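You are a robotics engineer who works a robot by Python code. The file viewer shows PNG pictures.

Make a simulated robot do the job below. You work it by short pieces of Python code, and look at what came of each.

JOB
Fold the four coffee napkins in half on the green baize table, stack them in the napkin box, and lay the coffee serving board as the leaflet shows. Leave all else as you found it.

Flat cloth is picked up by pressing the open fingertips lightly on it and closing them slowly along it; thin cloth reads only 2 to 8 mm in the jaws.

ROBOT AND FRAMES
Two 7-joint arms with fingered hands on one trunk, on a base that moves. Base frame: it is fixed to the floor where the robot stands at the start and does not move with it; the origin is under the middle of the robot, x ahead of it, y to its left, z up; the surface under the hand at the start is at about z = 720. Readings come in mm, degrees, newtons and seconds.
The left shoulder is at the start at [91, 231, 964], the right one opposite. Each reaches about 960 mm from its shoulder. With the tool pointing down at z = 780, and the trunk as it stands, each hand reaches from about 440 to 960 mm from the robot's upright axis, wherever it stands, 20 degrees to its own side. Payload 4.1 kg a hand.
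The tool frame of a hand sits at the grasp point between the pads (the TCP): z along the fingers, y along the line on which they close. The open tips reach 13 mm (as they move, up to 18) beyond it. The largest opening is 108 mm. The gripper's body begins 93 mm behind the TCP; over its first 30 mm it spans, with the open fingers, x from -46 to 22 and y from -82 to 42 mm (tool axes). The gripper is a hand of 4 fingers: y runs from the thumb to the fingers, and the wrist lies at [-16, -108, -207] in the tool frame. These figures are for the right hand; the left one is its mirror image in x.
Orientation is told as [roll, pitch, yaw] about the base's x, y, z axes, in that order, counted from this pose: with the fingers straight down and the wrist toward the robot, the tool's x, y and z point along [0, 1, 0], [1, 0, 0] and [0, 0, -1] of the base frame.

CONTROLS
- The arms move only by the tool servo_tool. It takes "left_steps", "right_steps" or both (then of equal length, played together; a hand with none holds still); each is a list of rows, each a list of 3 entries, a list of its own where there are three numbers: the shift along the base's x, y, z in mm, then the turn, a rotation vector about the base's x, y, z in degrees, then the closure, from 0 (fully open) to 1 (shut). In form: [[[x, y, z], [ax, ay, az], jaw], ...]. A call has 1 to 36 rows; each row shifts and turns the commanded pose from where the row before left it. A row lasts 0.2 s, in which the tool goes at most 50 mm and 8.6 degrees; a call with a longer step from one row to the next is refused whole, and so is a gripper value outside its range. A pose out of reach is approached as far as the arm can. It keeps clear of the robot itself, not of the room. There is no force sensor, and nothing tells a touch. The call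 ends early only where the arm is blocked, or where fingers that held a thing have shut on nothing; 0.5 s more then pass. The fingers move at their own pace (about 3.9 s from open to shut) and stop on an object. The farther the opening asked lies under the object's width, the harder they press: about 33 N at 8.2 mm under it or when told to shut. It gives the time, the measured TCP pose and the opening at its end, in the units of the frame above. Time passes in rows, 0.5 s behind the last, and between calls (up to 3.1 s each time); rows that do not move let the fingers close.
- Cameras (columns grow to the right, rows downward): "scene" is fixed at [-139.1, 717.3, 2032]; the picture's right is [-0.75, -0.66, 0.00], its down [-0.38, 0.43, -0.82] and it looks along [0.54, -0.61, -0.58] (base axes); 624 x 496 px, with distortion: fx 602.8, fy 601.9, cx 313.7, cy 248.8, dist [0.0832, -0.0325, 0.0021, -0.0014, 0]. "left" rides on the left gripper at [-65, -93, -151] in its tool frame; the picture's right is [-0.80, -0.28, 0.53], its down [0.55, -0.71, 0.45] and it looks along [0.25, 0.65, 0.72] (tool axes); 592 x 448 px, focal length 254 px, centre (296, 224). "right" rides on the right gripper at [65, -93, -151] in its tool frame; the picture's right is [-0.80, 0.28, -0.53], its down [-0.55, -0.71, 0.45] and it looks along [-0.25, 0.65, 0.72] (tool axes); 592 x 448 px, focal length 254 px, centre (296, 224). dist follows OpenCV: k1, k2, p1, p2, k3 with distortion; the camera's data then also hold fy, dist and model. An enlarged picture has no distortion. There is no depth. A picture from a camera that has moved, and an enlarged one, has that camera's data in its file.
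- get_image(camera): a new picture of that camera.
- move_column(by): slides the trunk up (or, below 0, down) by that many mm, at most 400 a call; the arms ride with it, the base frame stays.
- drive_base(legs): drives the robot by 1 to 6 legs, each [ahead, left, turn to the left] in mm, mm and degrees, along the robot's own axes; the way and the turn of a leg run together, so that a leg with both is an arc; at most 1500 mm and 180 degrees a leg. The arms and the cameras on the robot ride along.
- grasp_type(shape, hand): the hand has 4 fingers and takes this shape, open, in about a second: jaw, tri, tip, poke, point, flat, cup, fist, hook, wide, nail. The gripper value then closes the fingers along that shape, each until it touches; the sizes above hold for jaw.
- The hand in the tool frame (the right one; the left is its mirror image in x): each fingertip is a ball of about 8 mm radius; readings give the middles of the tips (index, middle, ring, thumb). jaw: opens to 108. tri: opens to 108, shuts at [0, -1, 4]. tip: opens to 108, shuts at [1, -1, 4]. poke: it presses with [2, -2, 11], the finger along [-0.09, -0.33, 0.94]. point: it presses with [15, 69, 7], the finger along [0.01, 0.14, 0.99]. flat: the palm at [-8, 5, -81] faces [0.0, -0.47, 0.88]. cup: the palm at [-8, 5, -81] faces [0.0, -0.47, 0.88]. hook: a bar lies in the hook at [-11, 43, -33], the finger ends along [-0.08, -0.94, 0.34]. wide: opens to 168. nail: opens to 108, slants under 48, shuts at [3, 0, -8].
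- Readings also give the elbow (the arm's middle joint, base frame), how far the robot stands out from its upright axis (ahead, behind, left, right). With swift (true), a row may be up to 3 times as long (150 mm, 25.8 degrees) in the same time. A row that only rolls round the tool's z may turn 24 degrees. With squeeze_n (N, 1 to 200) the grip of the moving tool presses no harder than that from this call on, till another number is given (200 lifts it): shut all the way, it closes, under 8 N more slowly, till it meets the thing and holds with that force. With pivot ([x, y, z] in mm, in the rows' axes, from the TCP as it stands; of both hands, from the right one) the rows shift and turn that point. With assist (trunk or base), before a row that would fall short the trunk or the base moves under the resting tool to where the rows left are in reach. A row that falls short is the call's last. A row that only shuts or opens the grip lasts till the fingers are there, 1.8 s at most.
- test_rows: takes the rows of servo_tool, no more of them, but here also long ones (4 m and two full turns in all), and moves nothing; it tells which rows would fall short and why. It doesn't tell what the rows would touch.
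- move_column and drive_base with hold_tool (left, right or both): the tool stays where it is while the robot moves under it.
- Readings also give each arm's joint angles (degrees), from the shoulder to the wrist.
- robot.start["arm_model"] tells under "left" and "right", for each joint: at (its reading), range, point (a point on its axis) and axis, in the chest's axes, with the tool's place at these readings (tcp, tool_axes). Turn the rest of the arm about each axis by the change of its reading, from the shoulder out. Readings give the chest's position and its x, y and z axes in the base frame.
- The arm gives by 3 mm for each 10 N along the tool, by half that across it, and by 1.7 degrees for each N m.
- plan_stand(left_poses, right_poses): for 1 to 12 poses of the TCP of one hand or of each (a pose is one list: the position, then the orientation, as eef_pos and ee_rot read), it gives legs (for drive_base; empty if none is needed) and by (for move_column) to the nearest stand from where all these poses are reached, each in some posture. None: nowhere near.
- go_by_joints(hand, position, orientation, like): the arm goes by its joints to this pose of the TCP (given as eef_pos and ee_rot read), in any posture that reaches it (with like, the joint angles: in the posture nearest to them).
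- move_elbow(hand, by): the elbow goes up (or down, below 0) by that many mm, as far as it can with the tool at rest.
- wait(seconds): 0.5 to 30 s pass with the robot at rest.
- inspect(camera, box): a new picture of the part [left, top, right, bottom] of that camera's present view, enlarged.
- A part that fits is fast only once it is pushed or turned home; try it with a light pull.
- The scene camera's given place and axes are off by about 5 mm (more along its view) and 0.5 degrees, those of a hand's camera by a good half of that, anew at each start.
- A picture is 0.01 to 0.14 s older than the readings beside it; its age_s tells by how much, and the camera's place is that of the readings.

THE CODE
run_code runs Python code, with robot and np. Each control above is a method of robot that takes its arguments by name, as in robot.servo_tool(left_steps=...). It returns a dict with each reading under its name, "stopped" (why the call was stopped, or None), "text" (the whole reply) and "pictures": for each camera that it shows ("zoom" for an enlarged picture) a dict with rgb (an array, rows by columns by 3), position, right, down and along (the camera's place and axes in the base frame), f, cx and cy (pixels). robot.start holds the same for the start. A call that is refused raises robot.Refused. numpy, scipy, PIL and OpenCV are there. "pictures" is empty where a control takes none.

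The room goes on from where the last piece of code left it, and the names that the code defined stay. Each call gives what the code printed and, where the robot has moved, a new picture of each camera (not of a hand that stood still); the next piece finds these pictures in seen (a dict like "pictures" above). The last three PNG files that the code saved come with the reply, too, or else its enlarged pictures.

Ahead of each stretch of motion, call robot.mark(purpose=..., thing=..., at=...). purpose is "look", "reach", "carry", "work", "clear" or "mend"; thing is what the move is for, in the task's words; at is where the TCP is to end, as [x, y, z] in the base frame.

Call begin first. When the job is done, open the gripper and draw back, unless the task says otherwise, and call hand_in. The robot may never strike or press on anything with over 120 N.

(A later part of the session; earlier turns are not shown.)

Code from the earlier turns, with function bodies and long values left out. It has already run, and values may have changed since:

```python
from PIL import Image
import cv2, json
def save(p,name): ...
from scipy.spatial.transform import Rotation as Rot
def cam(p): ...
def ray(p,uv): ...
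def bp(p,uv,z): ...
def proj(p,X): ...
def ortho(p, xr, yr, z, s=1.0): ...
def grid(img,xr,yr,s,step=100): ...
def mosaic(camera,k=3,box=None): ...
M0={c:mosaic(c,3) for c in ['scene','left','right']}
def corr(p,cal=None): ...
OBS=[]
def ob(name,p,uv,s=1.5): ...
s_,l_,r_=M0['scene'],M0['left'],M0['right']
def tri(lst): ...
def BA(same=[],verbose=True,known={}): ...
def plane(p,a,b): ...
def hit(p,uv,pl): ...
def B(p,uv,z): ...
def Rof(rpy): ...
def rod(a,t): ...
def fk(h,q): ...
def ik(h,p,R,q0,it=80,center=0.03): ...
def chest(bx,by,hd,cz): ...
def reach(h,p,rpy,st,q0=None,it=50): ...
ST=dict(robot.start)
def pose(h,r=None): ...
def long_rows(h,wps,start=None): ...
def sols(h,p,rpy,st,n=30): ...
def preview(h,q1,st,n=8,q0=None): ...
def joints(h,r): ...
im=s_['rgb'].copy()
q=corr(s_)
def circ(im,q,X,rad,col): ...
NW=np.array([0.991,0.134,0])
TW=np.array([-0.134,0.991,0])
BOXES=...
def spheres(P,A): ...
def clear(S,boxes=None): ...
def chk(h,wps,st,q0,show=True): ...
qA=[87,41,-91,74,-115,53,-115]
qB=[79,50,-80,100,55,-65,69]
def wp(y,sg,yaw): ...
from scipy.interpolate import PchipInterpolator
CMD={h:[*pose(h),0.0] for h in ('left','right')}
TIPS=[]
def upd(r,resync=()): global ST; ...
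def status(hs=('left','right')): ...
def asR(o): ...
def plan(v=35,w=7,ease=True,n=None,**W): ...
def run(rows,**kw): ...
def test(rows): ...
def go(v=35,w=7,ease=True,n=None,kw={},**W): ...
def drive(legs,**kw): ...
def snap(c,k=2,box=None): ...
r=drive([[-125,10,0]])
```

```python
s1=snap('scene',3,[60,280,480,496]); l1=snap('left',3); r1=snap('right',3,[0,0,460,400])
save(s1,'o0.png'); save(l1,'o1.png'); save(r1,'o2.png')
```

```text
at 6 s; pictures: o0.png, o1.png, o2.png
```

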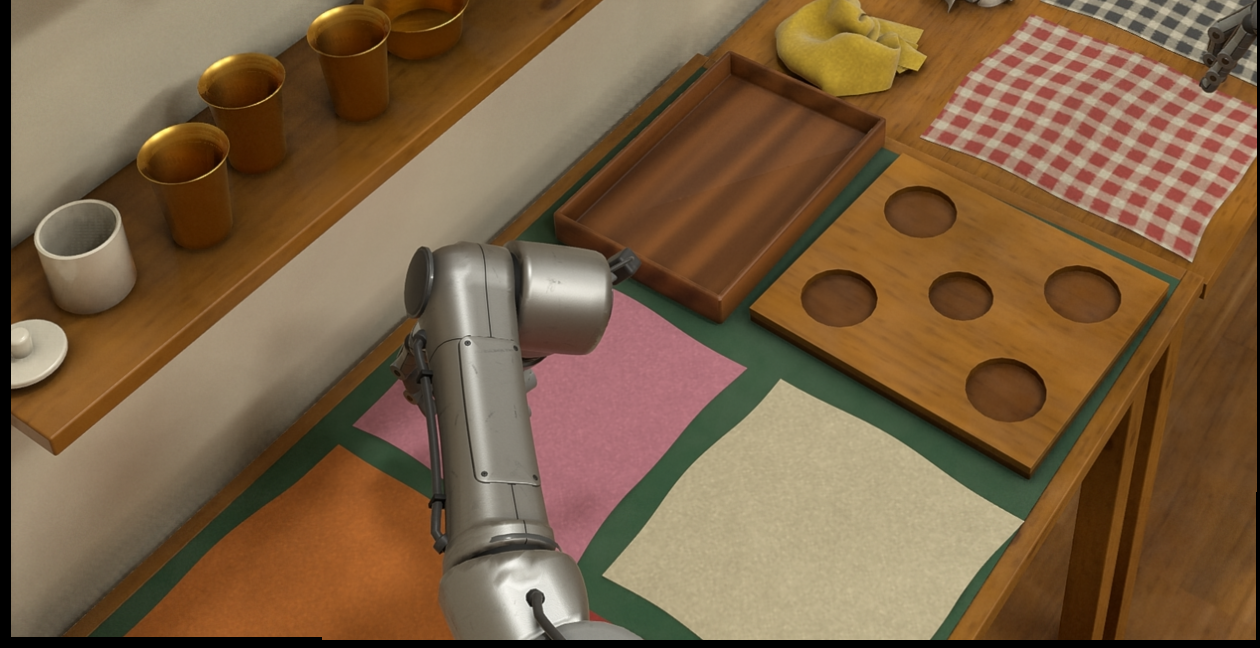

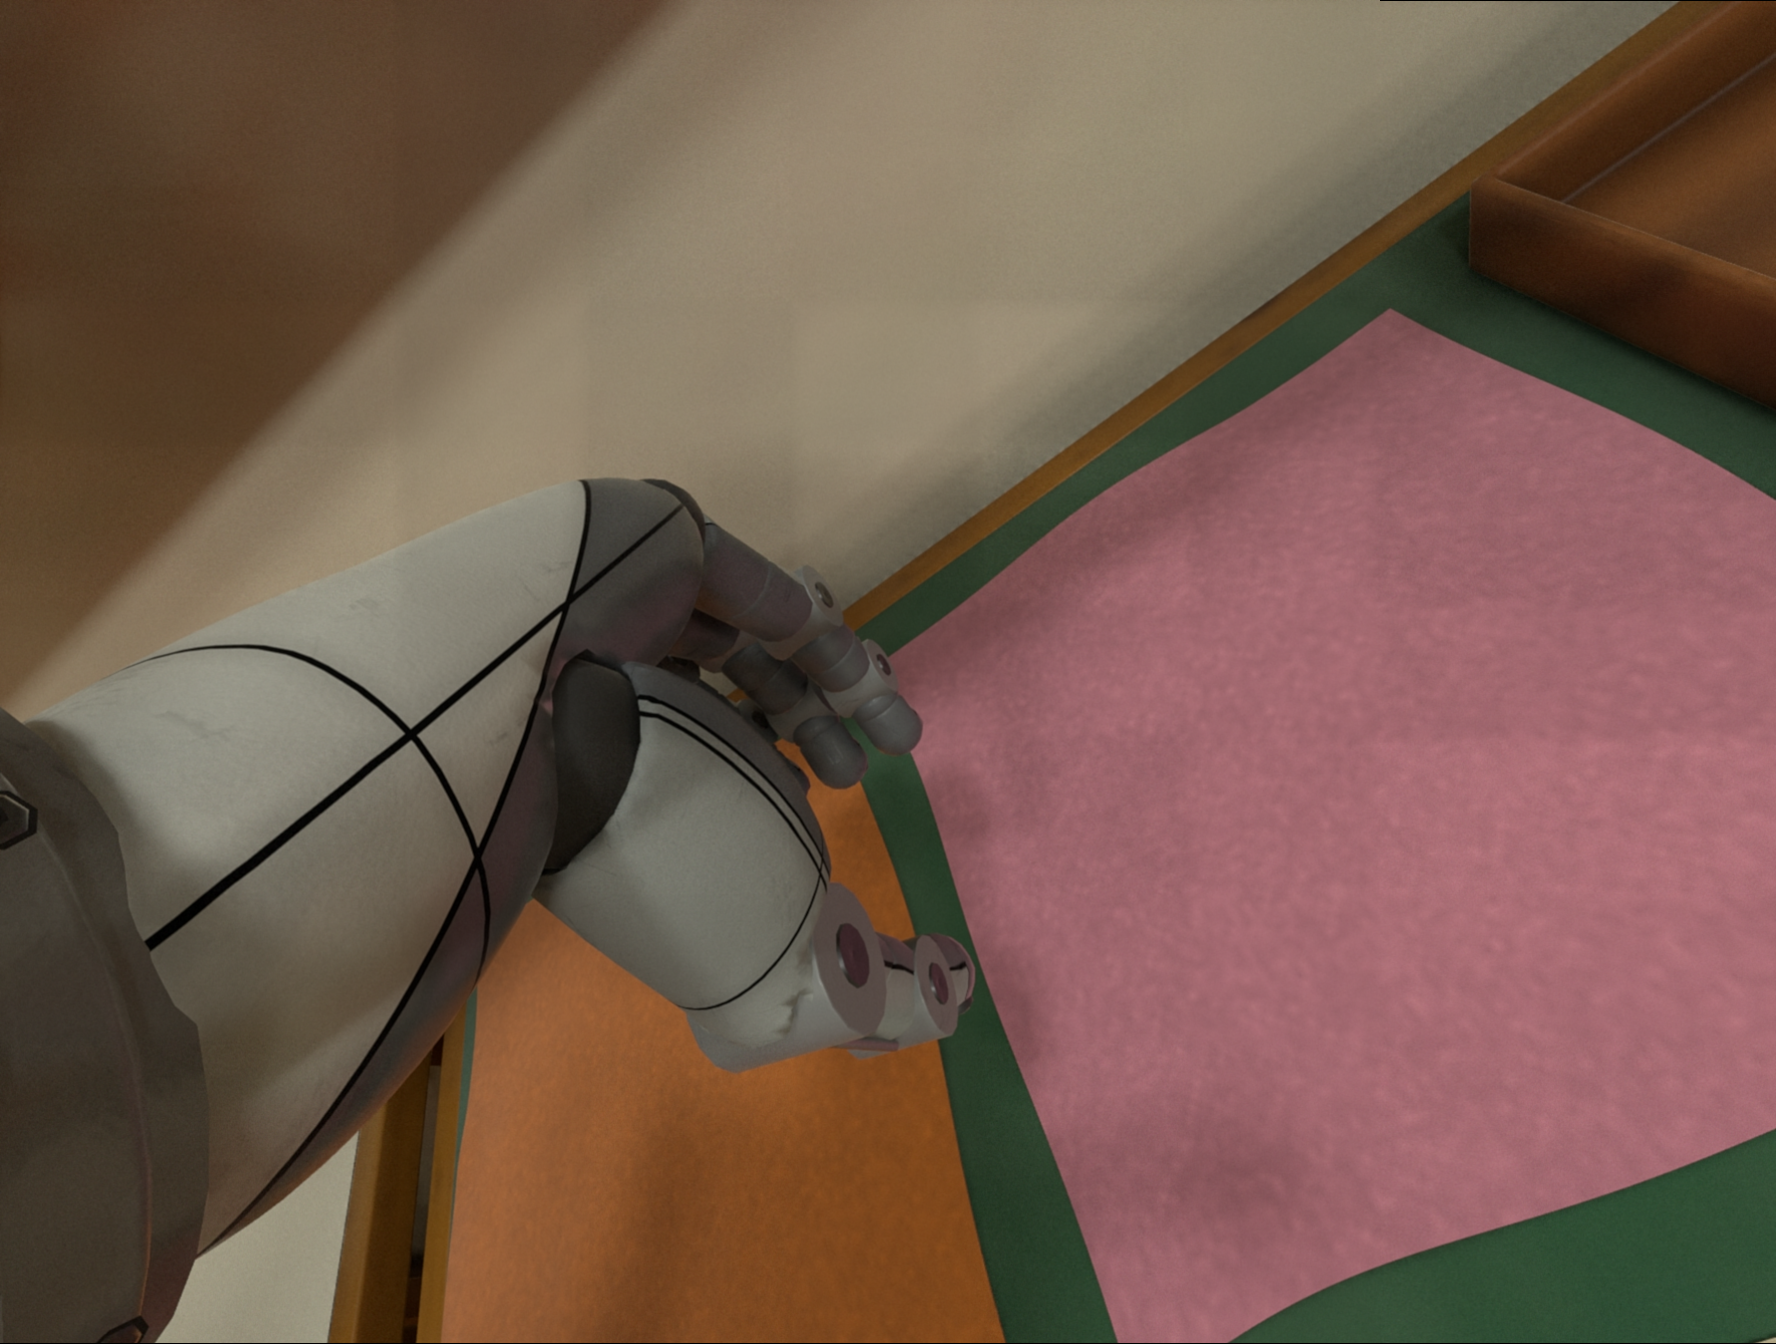

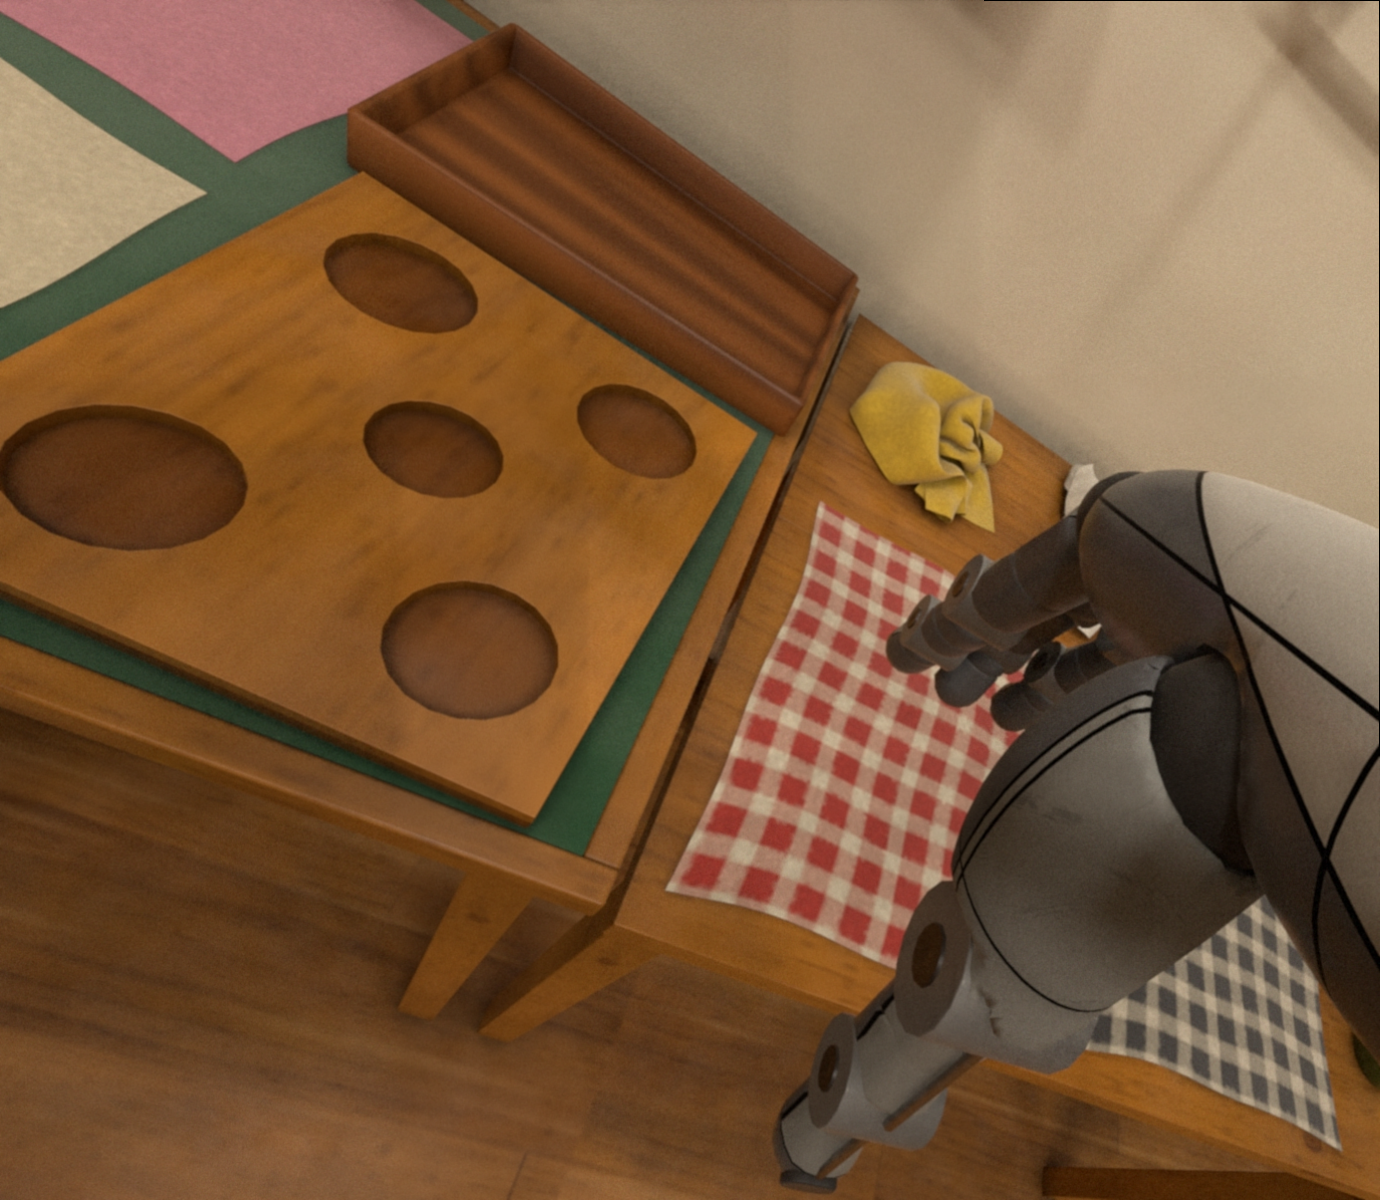

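```python
ob('pinkFR',l_,(954,639)); ob('pinkFR',l1,(1390,308),2)
for n,uv in [('pinkNR',(236,162)),('creamFR',(208,192)),('bFL',(364,171)),('bFR',(757,434)),('bNR',(533,819)),('rcFL',(821,502)),('rcNL',(667,889))]: ob(n,r1,uv,2)
ob('boxinFL',s1,(577,221),40)
OBS[:]=[o for o in OBS if o[3]<40]
SAME=[(['bFL','bFR','bNR'],0.3),(['pinkNR','creamFR','pinkFR'],0.5),(['rcFL','rcNL','rcNR','bcNL'],0.7),(['boxinFL','boxinFR'],0.5)]
PT=BA(SAME)
im=l1['rgb'].copy(); p,R=pose('left')
for t in ST['left_fingertips']: circ(im,corr(l1),p+R@np.array(t),8,(255,255,0))
Image.fromarray(im[600:1100,700:1100]).resize((800,1000)).save('o0.png')
im=r1['rgb'].copy(); p,R=pose('right')
for t in ST['right_fingertips']: circ(im,corr(r1),p+R@np.array(t),8,(255,255,0))
Image.fromarray(im[550:1200,700:1100]).resize((800,1300)).save('o1.png')
stA=(-129,9,0,937)
qR,e,m,P=reach('right',[718,-58,835],[0,0,7],stA,qB,100); print(qR.round(0),e,m); preview('right',qR,stA,10)
```

```text
scene [-1.53  0.42 -3.23  0.   -0.25 -0.02] [3.75 3.71 5.86 0.14 0.13 0.19]
left [ 1.03 -0.26 -0.34 -0.03  0.06  0.  ] [2.12 2.08 1.97 0.26 0.27 0.22]
right [-0.24 -0.37 -0.14 -0.11  0.3   0.09] [2.09 2.08 1.97 0.19 0.22 0.17]
bFL [ 636.2 -136.3  757.2] [2.2 2.2 2.2] [1.2, 0.2, 0.5, 1.9]
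bFR [ 659.1 -395.5  757.1] [2.6 2.2 2.2] [1.3, 0.6, 0.7]
bNR [ 358.  -420.1  757.1] [2.1 2.1 2.2] [1.1, 1.0, 2.0]
bcNL [ 406.2 -769.2  725.1] [2.6 3.4 2.9] [0.8, 0.3]
boxinFL [843.7 -95.6 745.3] [4.5 3.4 3.9] [1.1, 1.3]
boxinFR [ 880.3 -380.5  745.3] [4.9 3.3 3.9] [1.3, 3.0]
creamFR [ 569.3 -103.2  741.3] [2.2 2.2 2.3] [1.1, 0.3, 0.2]
pinkFR [849.9 -62.7 741.3] [2.8 2.7 2.3] [0.1, 0.1]
pinkNR [600.1 -92.5 741.3] [2.2 2.2 2.3] [0.9, 0.1, 0.8]
rcFL [ 679.1 -458.5  725. ] [2.8 2.3 2.8] [0.5, 0.2, 0.9]
rcNL [ 370.  -491.2  725.3] [2.2 2.2 2.8] [1.8, 0.2, 1.0]
rcNR [ 400.1 -741.5  725.1] [2.5 3.2 2.8] [1.6, 0.6]
[ 92.  34. -76.  67.  69. -65.  51.] 4.746506020148278e-13 49.81919288732962
   [ 321. -487.  958.] z [ 0.  0. -1.] wrist [ 212. -504. 1164.] elb [-117. -480. 1222.]
   [ 394. -493.  987.] z [ 0.29  0.15 -0.95] wrist [ 233. -544. 1148.] elb [-102. -531. 1170.]
   [ 462. -508. 1013.] z [ 0.51  0.25 -0.82] wrist [ 266. -573. 1124.] elb [ -71. -568. 1117.]
   [ 527. -524. 1025.] z [ 0.65  0.29 -0.7 ] wrist [ 312. -585. 1095.] elb [ -24. -590. 1067.]
   [ 593. -529. 1018.] z [ 0.73  0.29 -0.62] wrist [ 369. -576. 1066.] elb [  33. -595. 1024.]
   [ 658. -511.  992.] z [ 0.74  0.27 -0.62] wrist [ 432. -544. 1042.] elb [  98. -581.  992.]
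   [ 716. -461.  955.] z [ 0.69  0.26 -0.68] wrist [ 494. -488. 1026.] elb [ 164. -551.  973.]
   [ 758. -381.  916.] z [ 0.57  0.26 -0.78] wrist [ 550. -410. 1019.] elb [ 226. -504.  966.]
   [ 774. -278.  880.] z [ 0.4   0.23 -0.89] wrist [ 591. -314. 1022.] elb [ 278. -443.  971.]
   [ 761. -166.  853.] z [ 0.2   0.15 -0.97] wrist [ 613. -204. 1030.] elb [ 317. -371.  985.]
   [718. -58. 835.] z [ 0.  0. -1.] wrist [ 613.  -87. 1042.] elb [ 339. -291. 1005.]
at 6 s; pictures: o0.png, o1.png
```

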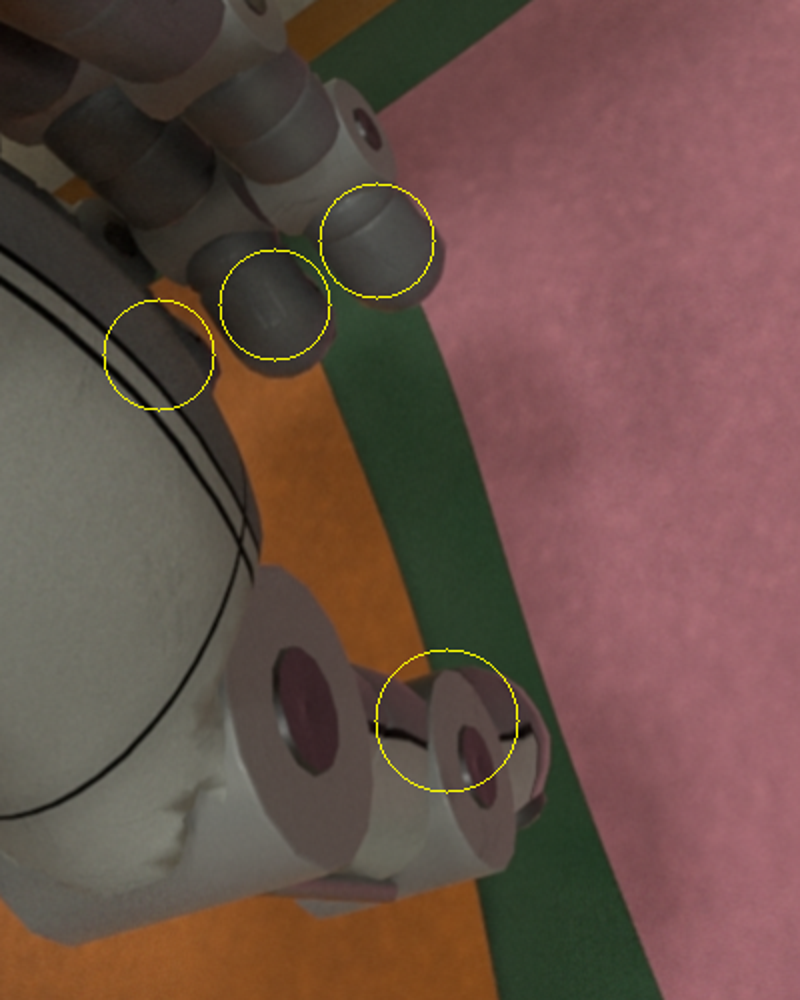

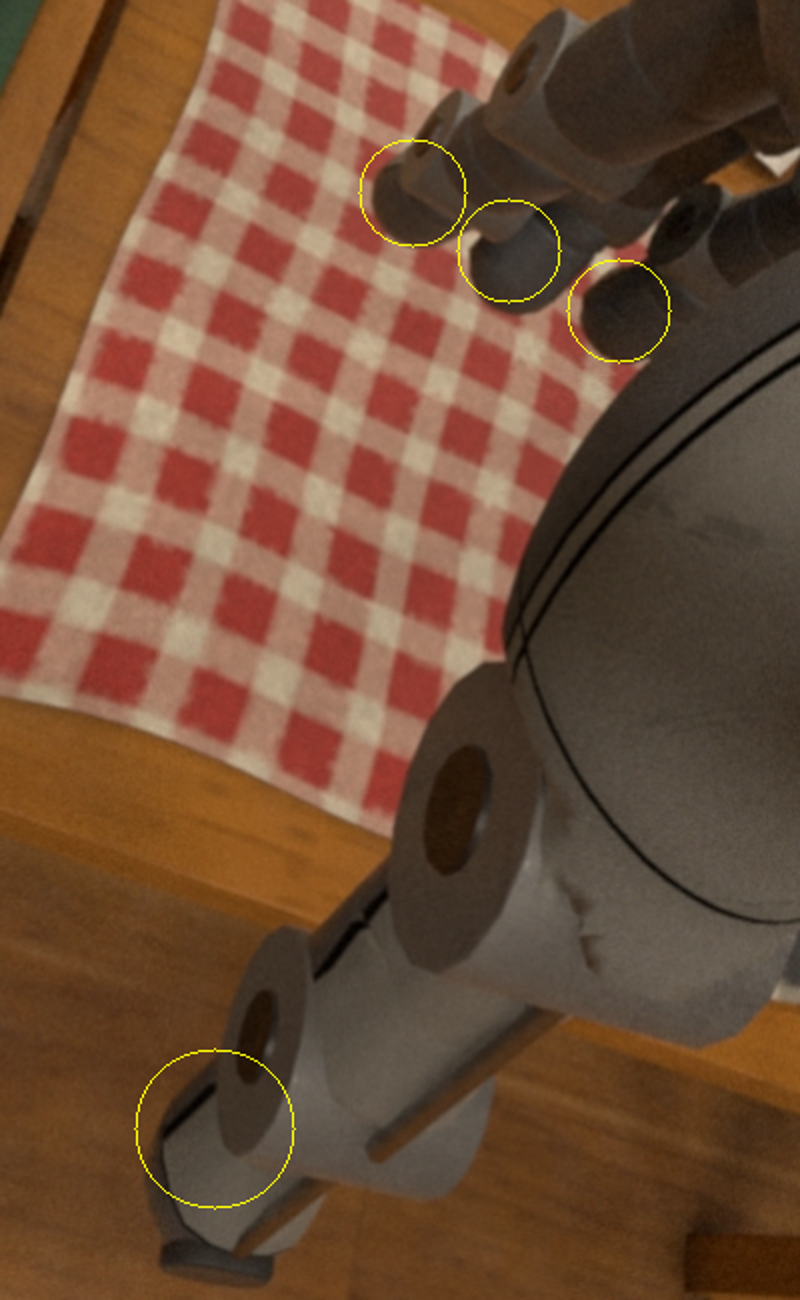

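```python
robot.mark(purpose='reach',thing='pink coffee napkin',at=[721,-52,752])
r=robot.go_by_joints(hand='right',position=[718,-58,835],orientation=[0,0,7],like=qR.round(1).tolist()); upd(r,('right',)); status()
r2=snap('right',3); save(r2,'o0.png')
xr=(250,950); yr=(-450,600)
im=grid(ortho(corr(r2),xr,yr,741,1.3),xr,yr,1.3); Image.fromarray(im).save('o1.png')
```

```text
left [688.5 141.5 836.1] [0.0, 0.1, 7.1] d [-1.5  1.5  1.1] [-0.   0.1  0.1] gap 48.3 tips [[-7.7, 32.0, 5.1], [9.6, 31.8, 4.0], [27.1, 32.6, 0.1], [3.8, -31.9, 2.7]] q [95, 42, -76, 58, -107, 69, -134]
right [718.  -58.7 835. ] [0.0, 0.1, 7.0] d [0. 0. 0.] [0. 0. 0.] gap 108.1 tips [[9.0, 60.3, 3.9], [-9.1, 62.7, 4.5], [-28.1, 61.8, 0.5], [-6.4, -61.6, 2.6]] q [91, 34, -73, 69, 67, -68, 51]
t 10.3 base [-125.9, 10.6, -0.1] chest [-122.8, 10.5, 937.3] stopped None
at 10 s; pictures: scene, right, o0.png, o1.png
```

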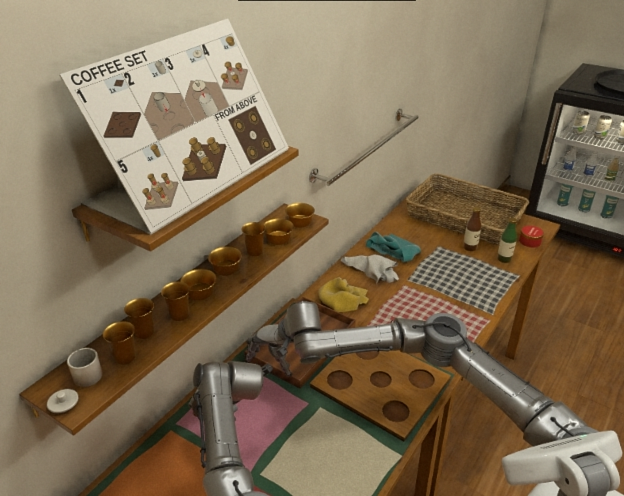

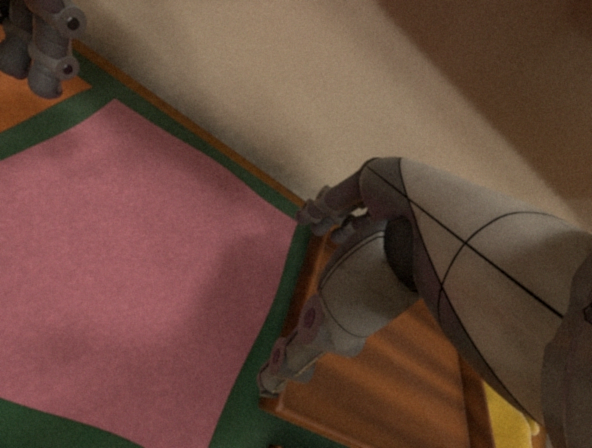

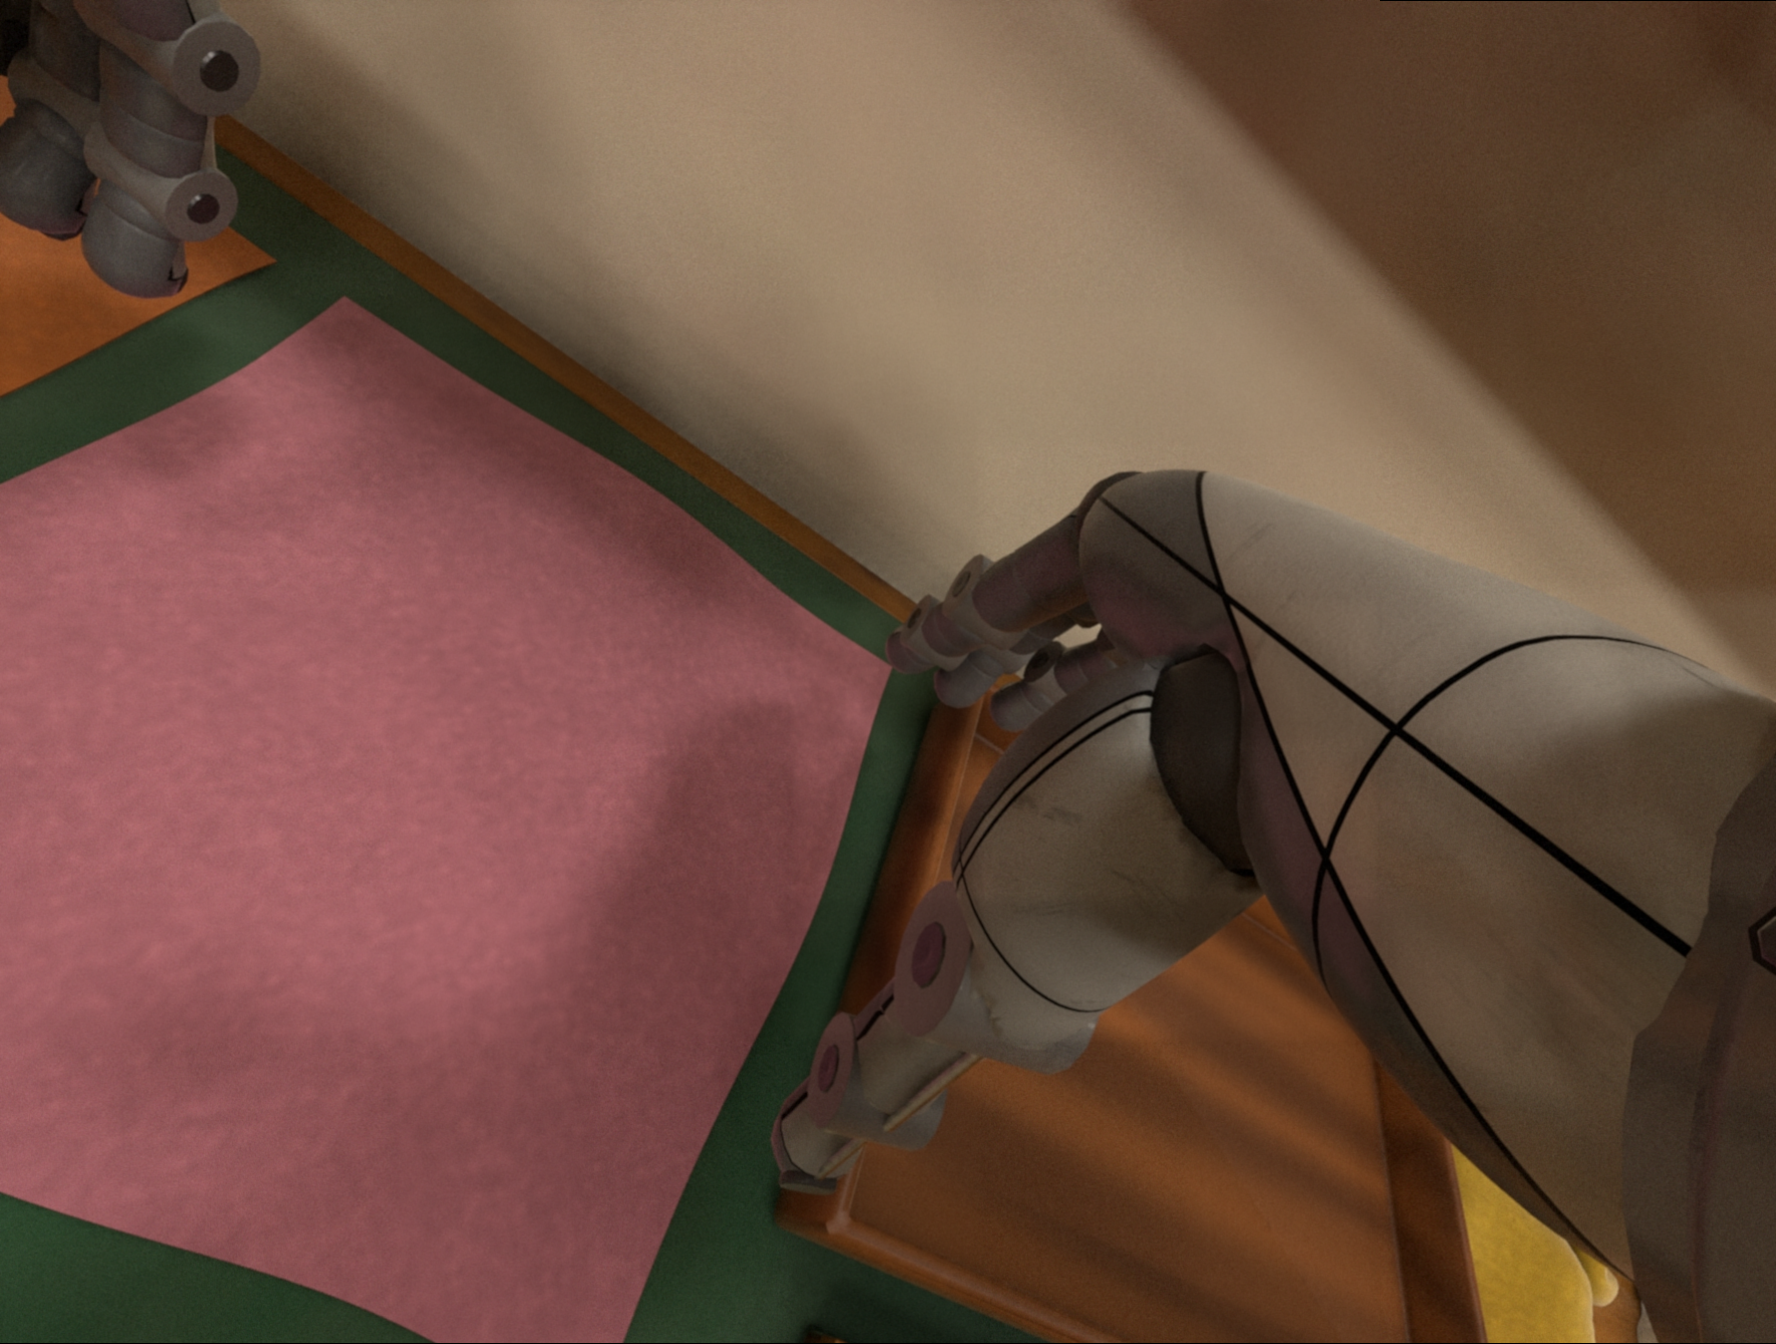

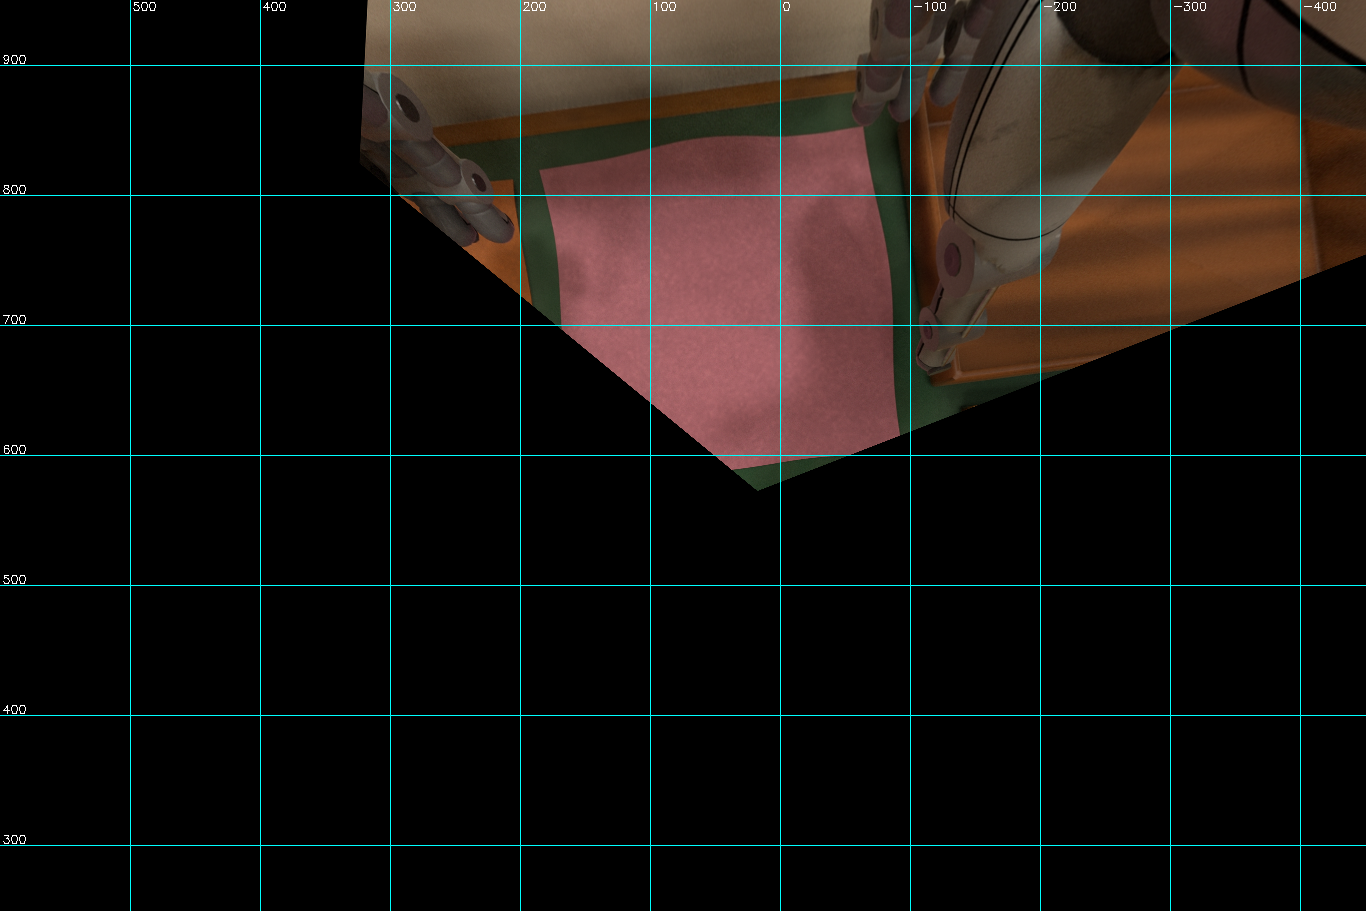

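```python
ob('pinkFR',r2,(891,666),2); ob('pinkFL',r2,(345,295),2); ob('pinkFL',s_,(534,1266)); ob('orFR',r2,(277,262),2); ob('orFR',s_,(520,1285))
SAME[1]=(['pinkNR','creamFR','pinkFR','pinkFL','orFR'],0.5)
PT=BA(SAME,False); print({k:v.round(1).tolist() for k,v in PT.items() if k.startswith(('pink','or'))})
print(B(l1,[(1117,1343),(1060,1170),(1228,1343),(1350,1278)],741).round(0))
CMD['left'][0]=pose('left')[0]
robot.mark(purpose='reach',thing='pink coffee napkin',at=[721,-48,753])
rows=plan(v=12,left=[([697,137,790],[0,0,7],0.55),([698,137,757],[0,0,7],0.55)],right=[([720,-49,790],[0,0,7],0.5),([721,-48,757],[0,0,7],0.55)])
test(rows); run(rows); status()
```

```text
{'orFR': [811.7, 204.9, 741.5], 'pinkFL': [819.1, 184.7, 741.6], 'pinkFR': [851.3, -62.6, 741.6], 'pinkNR': [601.0, -92.2, 741.5]}
[[581. 156. 741.]
 [619. 159. 741.]
 [577. 129. 741.]
 [584.  96. 741.]]
15 rows: every row is in reach
left [698.1 136.6 756.8] [0.0, 0.1, 7.1] d [ 0.1 -0.4 -0.2] [-0.   0.1  0.1] gap 48.3 tips [[-7.7, 32.0, 5.1], [9.6, 31.8, 4.0], [27.1, 32.6, 0.1], [3.8, -31.9, 2.7]] q [89, 39, -78, 57, -110, 64, -131]
right [721.1 -47.2 757.5] [0.0, 0.1, 7.1] d [0.1 0.8 0.5] [-0.   0.1  0.1] gap 49.3 tips [[8.8, 32.7, 4.3], [-9.6, 32.0, 3.6], [-27.0, 32.6, 0.0], [-2.9, -33.3, 3.0]] q [86, 31, -76, 68, 62, -62, 54]
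t 14.2 base [-125.9, 10.5, -0.1] chest [-122.7, 10.6, 937.6] stopped None
at 14 s; pictures: scene, right, left
```

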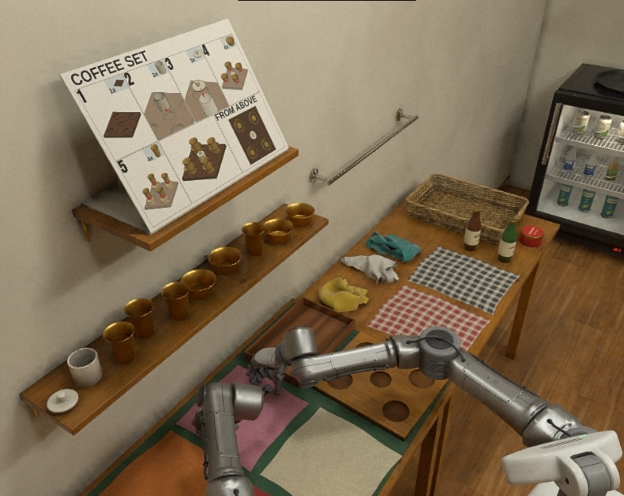

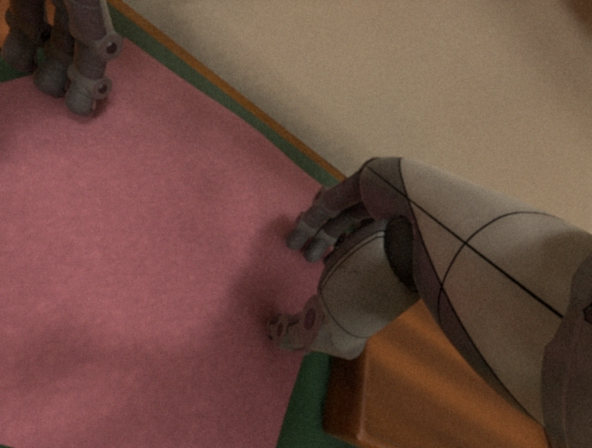

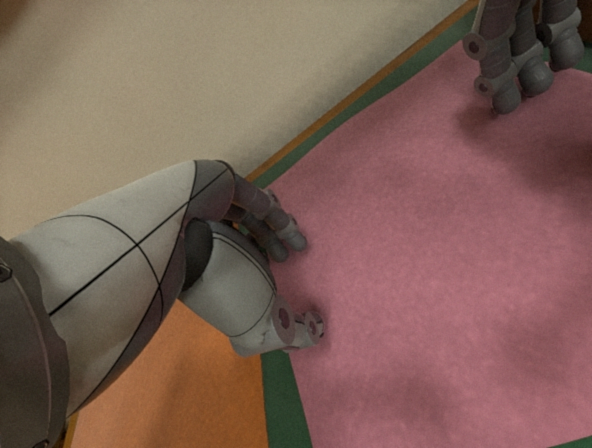

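```python
def row(dp=(0,0,0),j=0,dr=(0,0,0)): return [list(map(float,dp)),list(map(float,dr)),float(j)]
for k in range(2):
    run({h:[row((0,0,-2.5),0.55)] for h in ('left','right')}); status()
```

```text
left [698.8 136.  754.6] [0.0, 0.2, 7.1] d [ 0.8 -1.   0.1] [-0.   0.2  0.1] gap 48.3 tips [[-7.7, 32.0, 5.1], [9.6, 31.8, 4.0], [27.1, 32.6, 0.1], [3.8, -31.9, 2.7]] q [89, 39, -78, 57, -110, 63, -131]
right [721.1 -46.9 754.3] [0.0, 0.1, 7.1] d [ 0.1  1.1 -0.2] [-0.   0.1  0.1] gap 49.3 tips [[8.8, 32.7, 4.3], [-9.6, 32.0, 3.6], [-27.0, 32.6, 0.0], [-2.9, -33.3, 3.0]] q [85, 31, -76, 68, 62, -62, 55]
t 14.8 base [-125.9, 10.5, -0.1] chest [-122.5, 10.6, 937.6] stopped None
left [698.2 136.2 753.5] [0.0, 0.0, 7.1] d [ 0.2 -0.8  1.5] [-0.  -0.   0.1] gap 49.3 tips [[-9.0, 31.2, 3.5], [9.6, 31.8, 4.0], [27.1, 32.6, 0.1], [3.8, -31.9, 2.7]] q [89, 39, -78, 57, -110, 63, -131]
right [720.5 -47.7 753.1] [0.0, 0.0, 7.1] d [-0.5  0.3  1.1] [ 0.  -0.   0.1] gap 49.3 tips [[8.8, 32.7, 4.3], [-8.7, 31.6, 3.2], [-27.0, 32.6, 0.0], [-2.9, -33.3, 3.0]] q [85, 31, -76, 68, 61, -62, 55]
t 16.0 base [-125.9, 10.5, -0.1] chest [-123.3, 10.5, 937.7] stopped None
at 16 s; pictures: scene, right, left
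```

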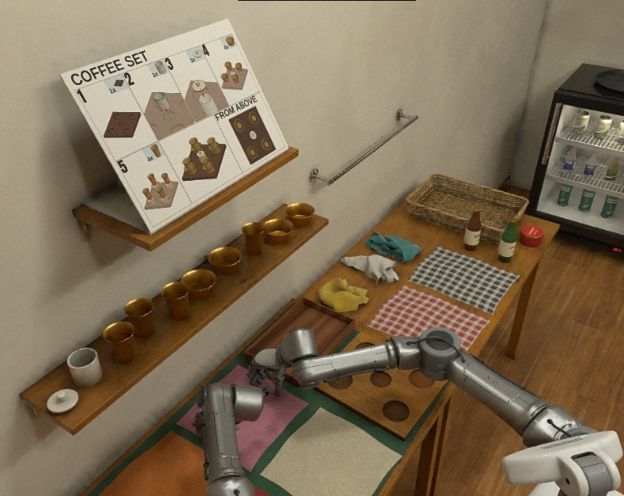

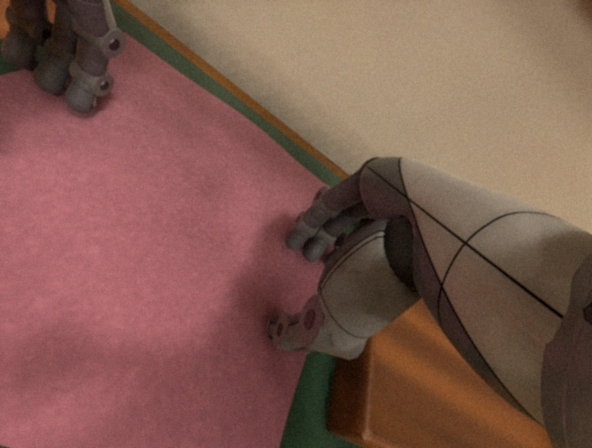

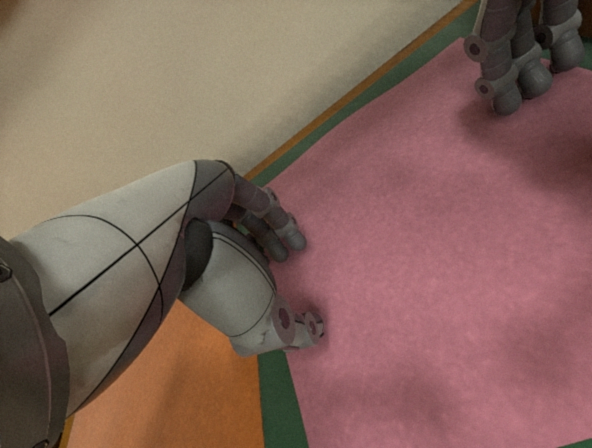

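```python
robot.mark(purpose='work',thing='pink coffee napkin',at=[721,-48,752])
js=[0.55,0.59,0.63,0.67,0.71,0.75,0.79]
run({h:[row((0,0,-1 if i==0 else 0),j) for i,j in enumerate(js)] for h in ('left','right')}); status()
def look(*specs):
    for i,(c,box) in enumerate(specs):
        r=robot.inspect(camera=c,box=box); save(r['pictures']['zoom'],f'o{i}.png')
look(('left',[220,190,400,370]),('right',[200,190,380,370]),('scene',[170,340,330,470]))
```

```text
left [697.9 136.3 753.8] [0.0, -0.1, 7.1] d [-0.1 -0.7  2.8] [ 0.  -0.1  0.1] gap 21.8 tips [[-8.8, 19.0, 4.0], [9.5, 19.3, 4.5], [27.2, 18.5, 0.7], [1.4, -20.3, 2.5]] q [89, 39, -78, 57, -110, 63, -131]
right [721.  -47.2 752.7] [0.0, -0.2, 7.1] d [0.  0.8 1.7] [ 0.  -0.2  0.1] gap 21.8 tips [[9.1, 17.5, 3.3], [-9.9, 20.1, 4.1], [-27.5, 18.9, 0.0], [0.1, -16.1, 2.2]] q [85, 31, -76, 68, 61, -62, 55]
t 18.3 base [-125.9, 10.5, -0.1] chest [-123.6, 10.6, 937.7] stopped None
at 18 s; pictures: scene, right, left, o0.png, o1.png, o2.png
```

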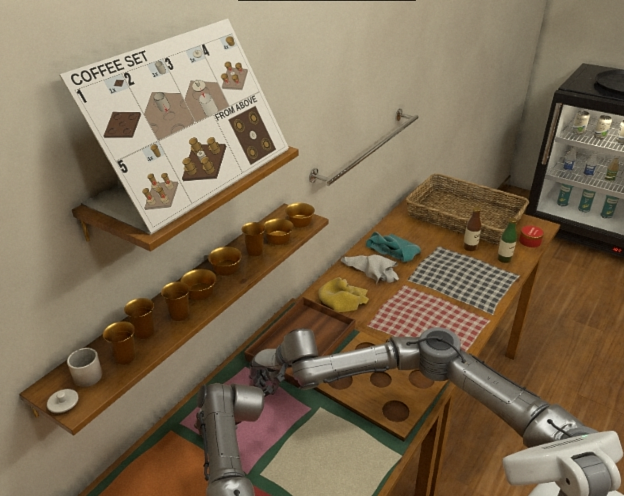

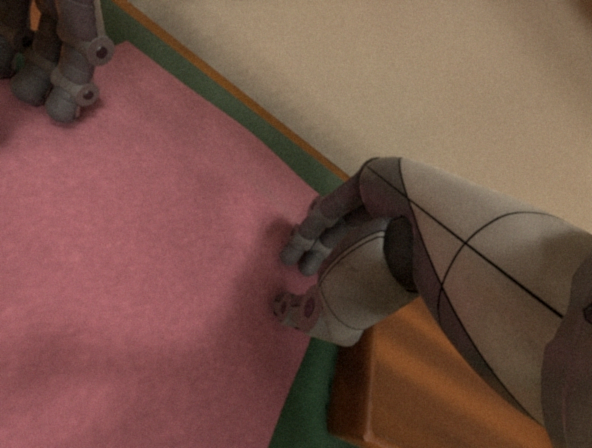

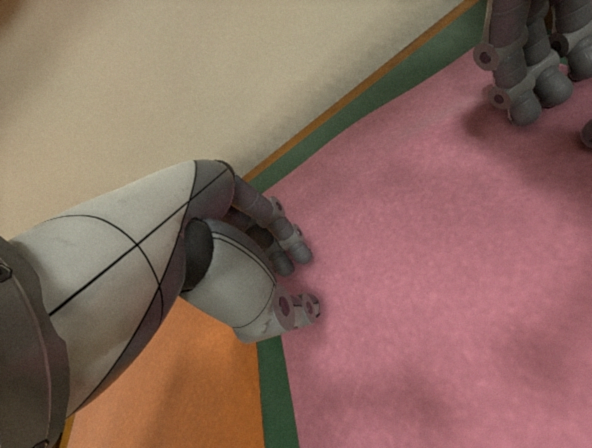

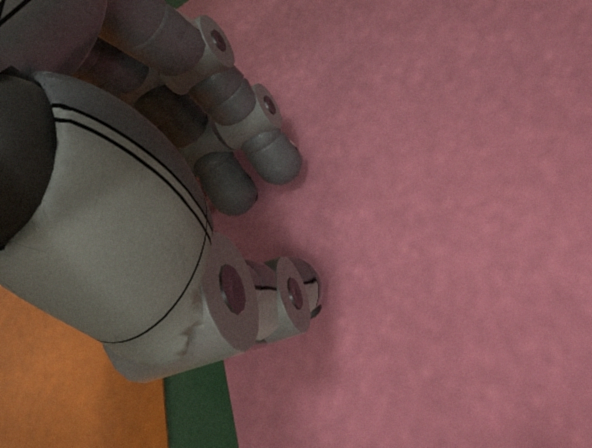

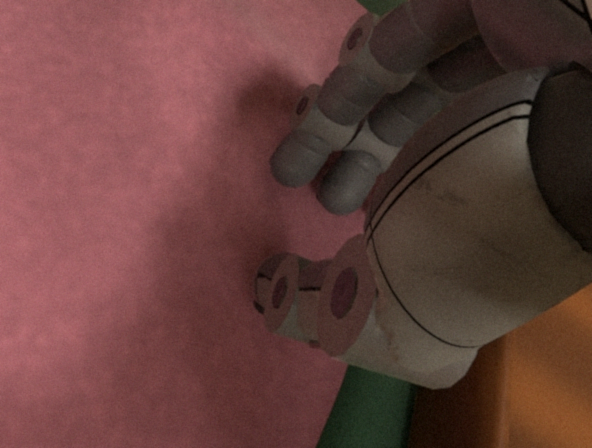

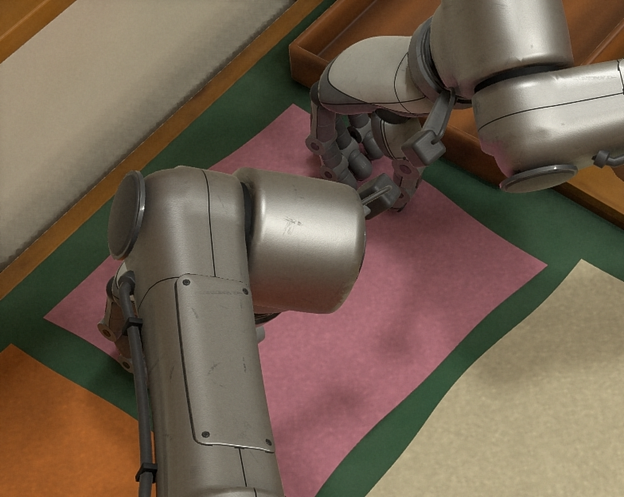

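```python
def views(xr,yr,z=741.5,s=2.0,cams=('scene','left','right'),k=2,step=50,name='o'):
    ims=[];ps={}
    for c in cams:
        p=snap(c,3,[100,290,420,496]) if c=='scene' else snap(c,k)
        ps[c]=p; ims.append(grid(ortho(corr(p),xr,yr,z,s),xr,yr,s,step))
    Image.fromarray(np.hstack(ims)).save(name+'0.png'); return ps
V=views((520,880),(-130,220),s=1.8)
```

```text
at 18 s; pictures: o0.png
```

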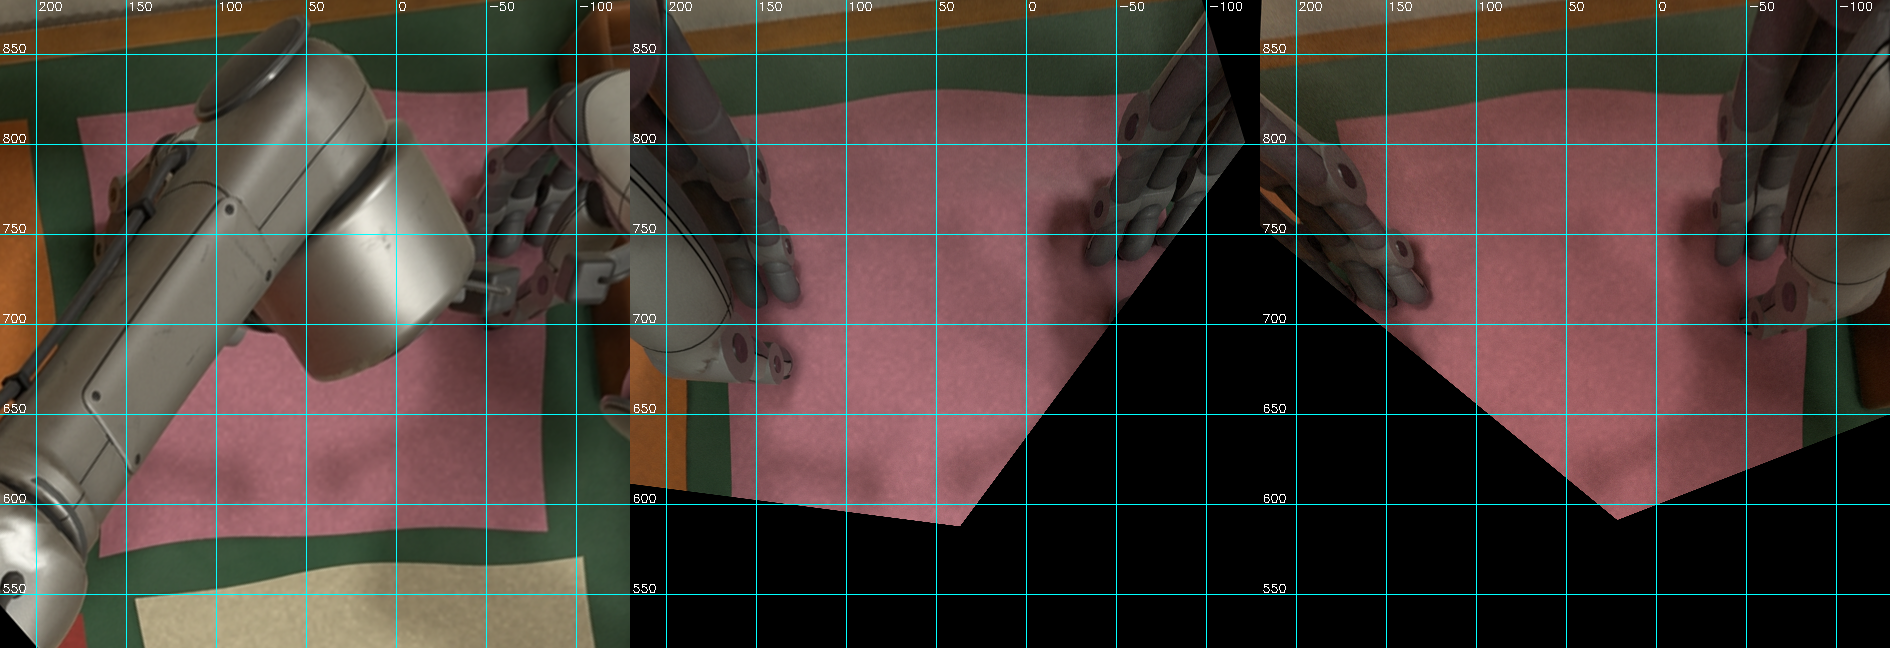

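```python
import matplotlib; matplotlib.use('Agg'); import matplotlib.pyplot as plt
def edge_profile(p,xr,yr,axis,s=6):
    im=ortho(corr(p),xr,yr,741.5,s).astype(float); g=im[...,0]-im[...,1]
    g=cv2.GaussianBlur(g,(0,0),1.5)
    if axis==1: g=g.T
    lo,hi=np.percentile(g,5),np.percentile(g,95)
    d=np.abs(np.gradient(g,axis=0)); k=d.argmax(0); out=[]
    for j,kk in enumerate(k):
        a,b=max(0,kk-8),min(len(d),kk+9); w=d[a:b,j]**2; out.append((w*np.arange(a,b)).sum()/w.sum())
    return np.array(out)/s
fig,ax=plt.subplots(4,1,figsize=(12,12))
for a,(p,xr,yr,axs) in zip(ax,[(r2,(630,845),(-97,-58),1),(l1,(590,800),(150,183),1),(l_,(605,840),(-95,-58),1),(r2,(812,856),(-55,120),0)]):
    e=edge_profile(p,xr,yr,axs); from scipy.ndimage import gaussian_filter1d as gf
    a.plot(np.arange(len(e))/6,gf(e,10,order=1)*6); a.set_ylim(-.3,.3); a.grid()
plt.savefig('o0.png')
```

```text
Traceback (most recent call last):
  File "code22", line 2, in <module>
    import matplotlib; matplotlib.use('Agg'); import matplotlib.pyplot as plt
    ^^^^^^^^^^^^^^^^^
ModuleNotFoundError: No module named 'matplotlib'
at 18 s; pictures: none, as the robot has not moved
```

```python
from scipy.ndimage import gaussian_filter1d as gf
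def edge_profile(p,xr,yr,axis,s=6):
    im=ortho(corr(p),xr,yr,741.5,s).astype(float); g=im[...,0]-im[...,1]
    g=cv2.GaussianBlur(g,(0,0),1.5)
    if axis==1: g=g.T
    d=np.abs(np.gradient(g,axis=0)); k=d.argmax(0); out=[]
    for j,kk in enumerate(k):
        a,b=max(0,kk-8),min(len(d),kk+9); w=d[a:b,j]**2; out.append((w*np.arange(a,b)).sum()/w.sum())
    return np.array(out)/s
can=np.full((1200,1450,3),255,np.uint8)
for i,(p,xr,yr,axs) in enumerate([(r2,(630,845),(-95,-58),1),(l1,(590,800),(150,183),1),(l_,(605,840),(-95,-58),1),(r2,(812,856),(-55,120),0)]):
    e=edge_profile(p,xr,yr,axs); d=gf(e,8,order=1)*6
    for x in range(0,1450,60): cv2.line(can,(x,i*300),(x,i*300+290),(220,220,220),1)
    cv2.polylines(can,[np.c_[np.arange(len(d)),i*300+150-np.clip(d,-.3,.3)*480].astype(np.int32)],False,(0,0,0),1)
Image.fromarray(can).save('o0.png')
```

```text
at 18 s; pictures: o0.png
```

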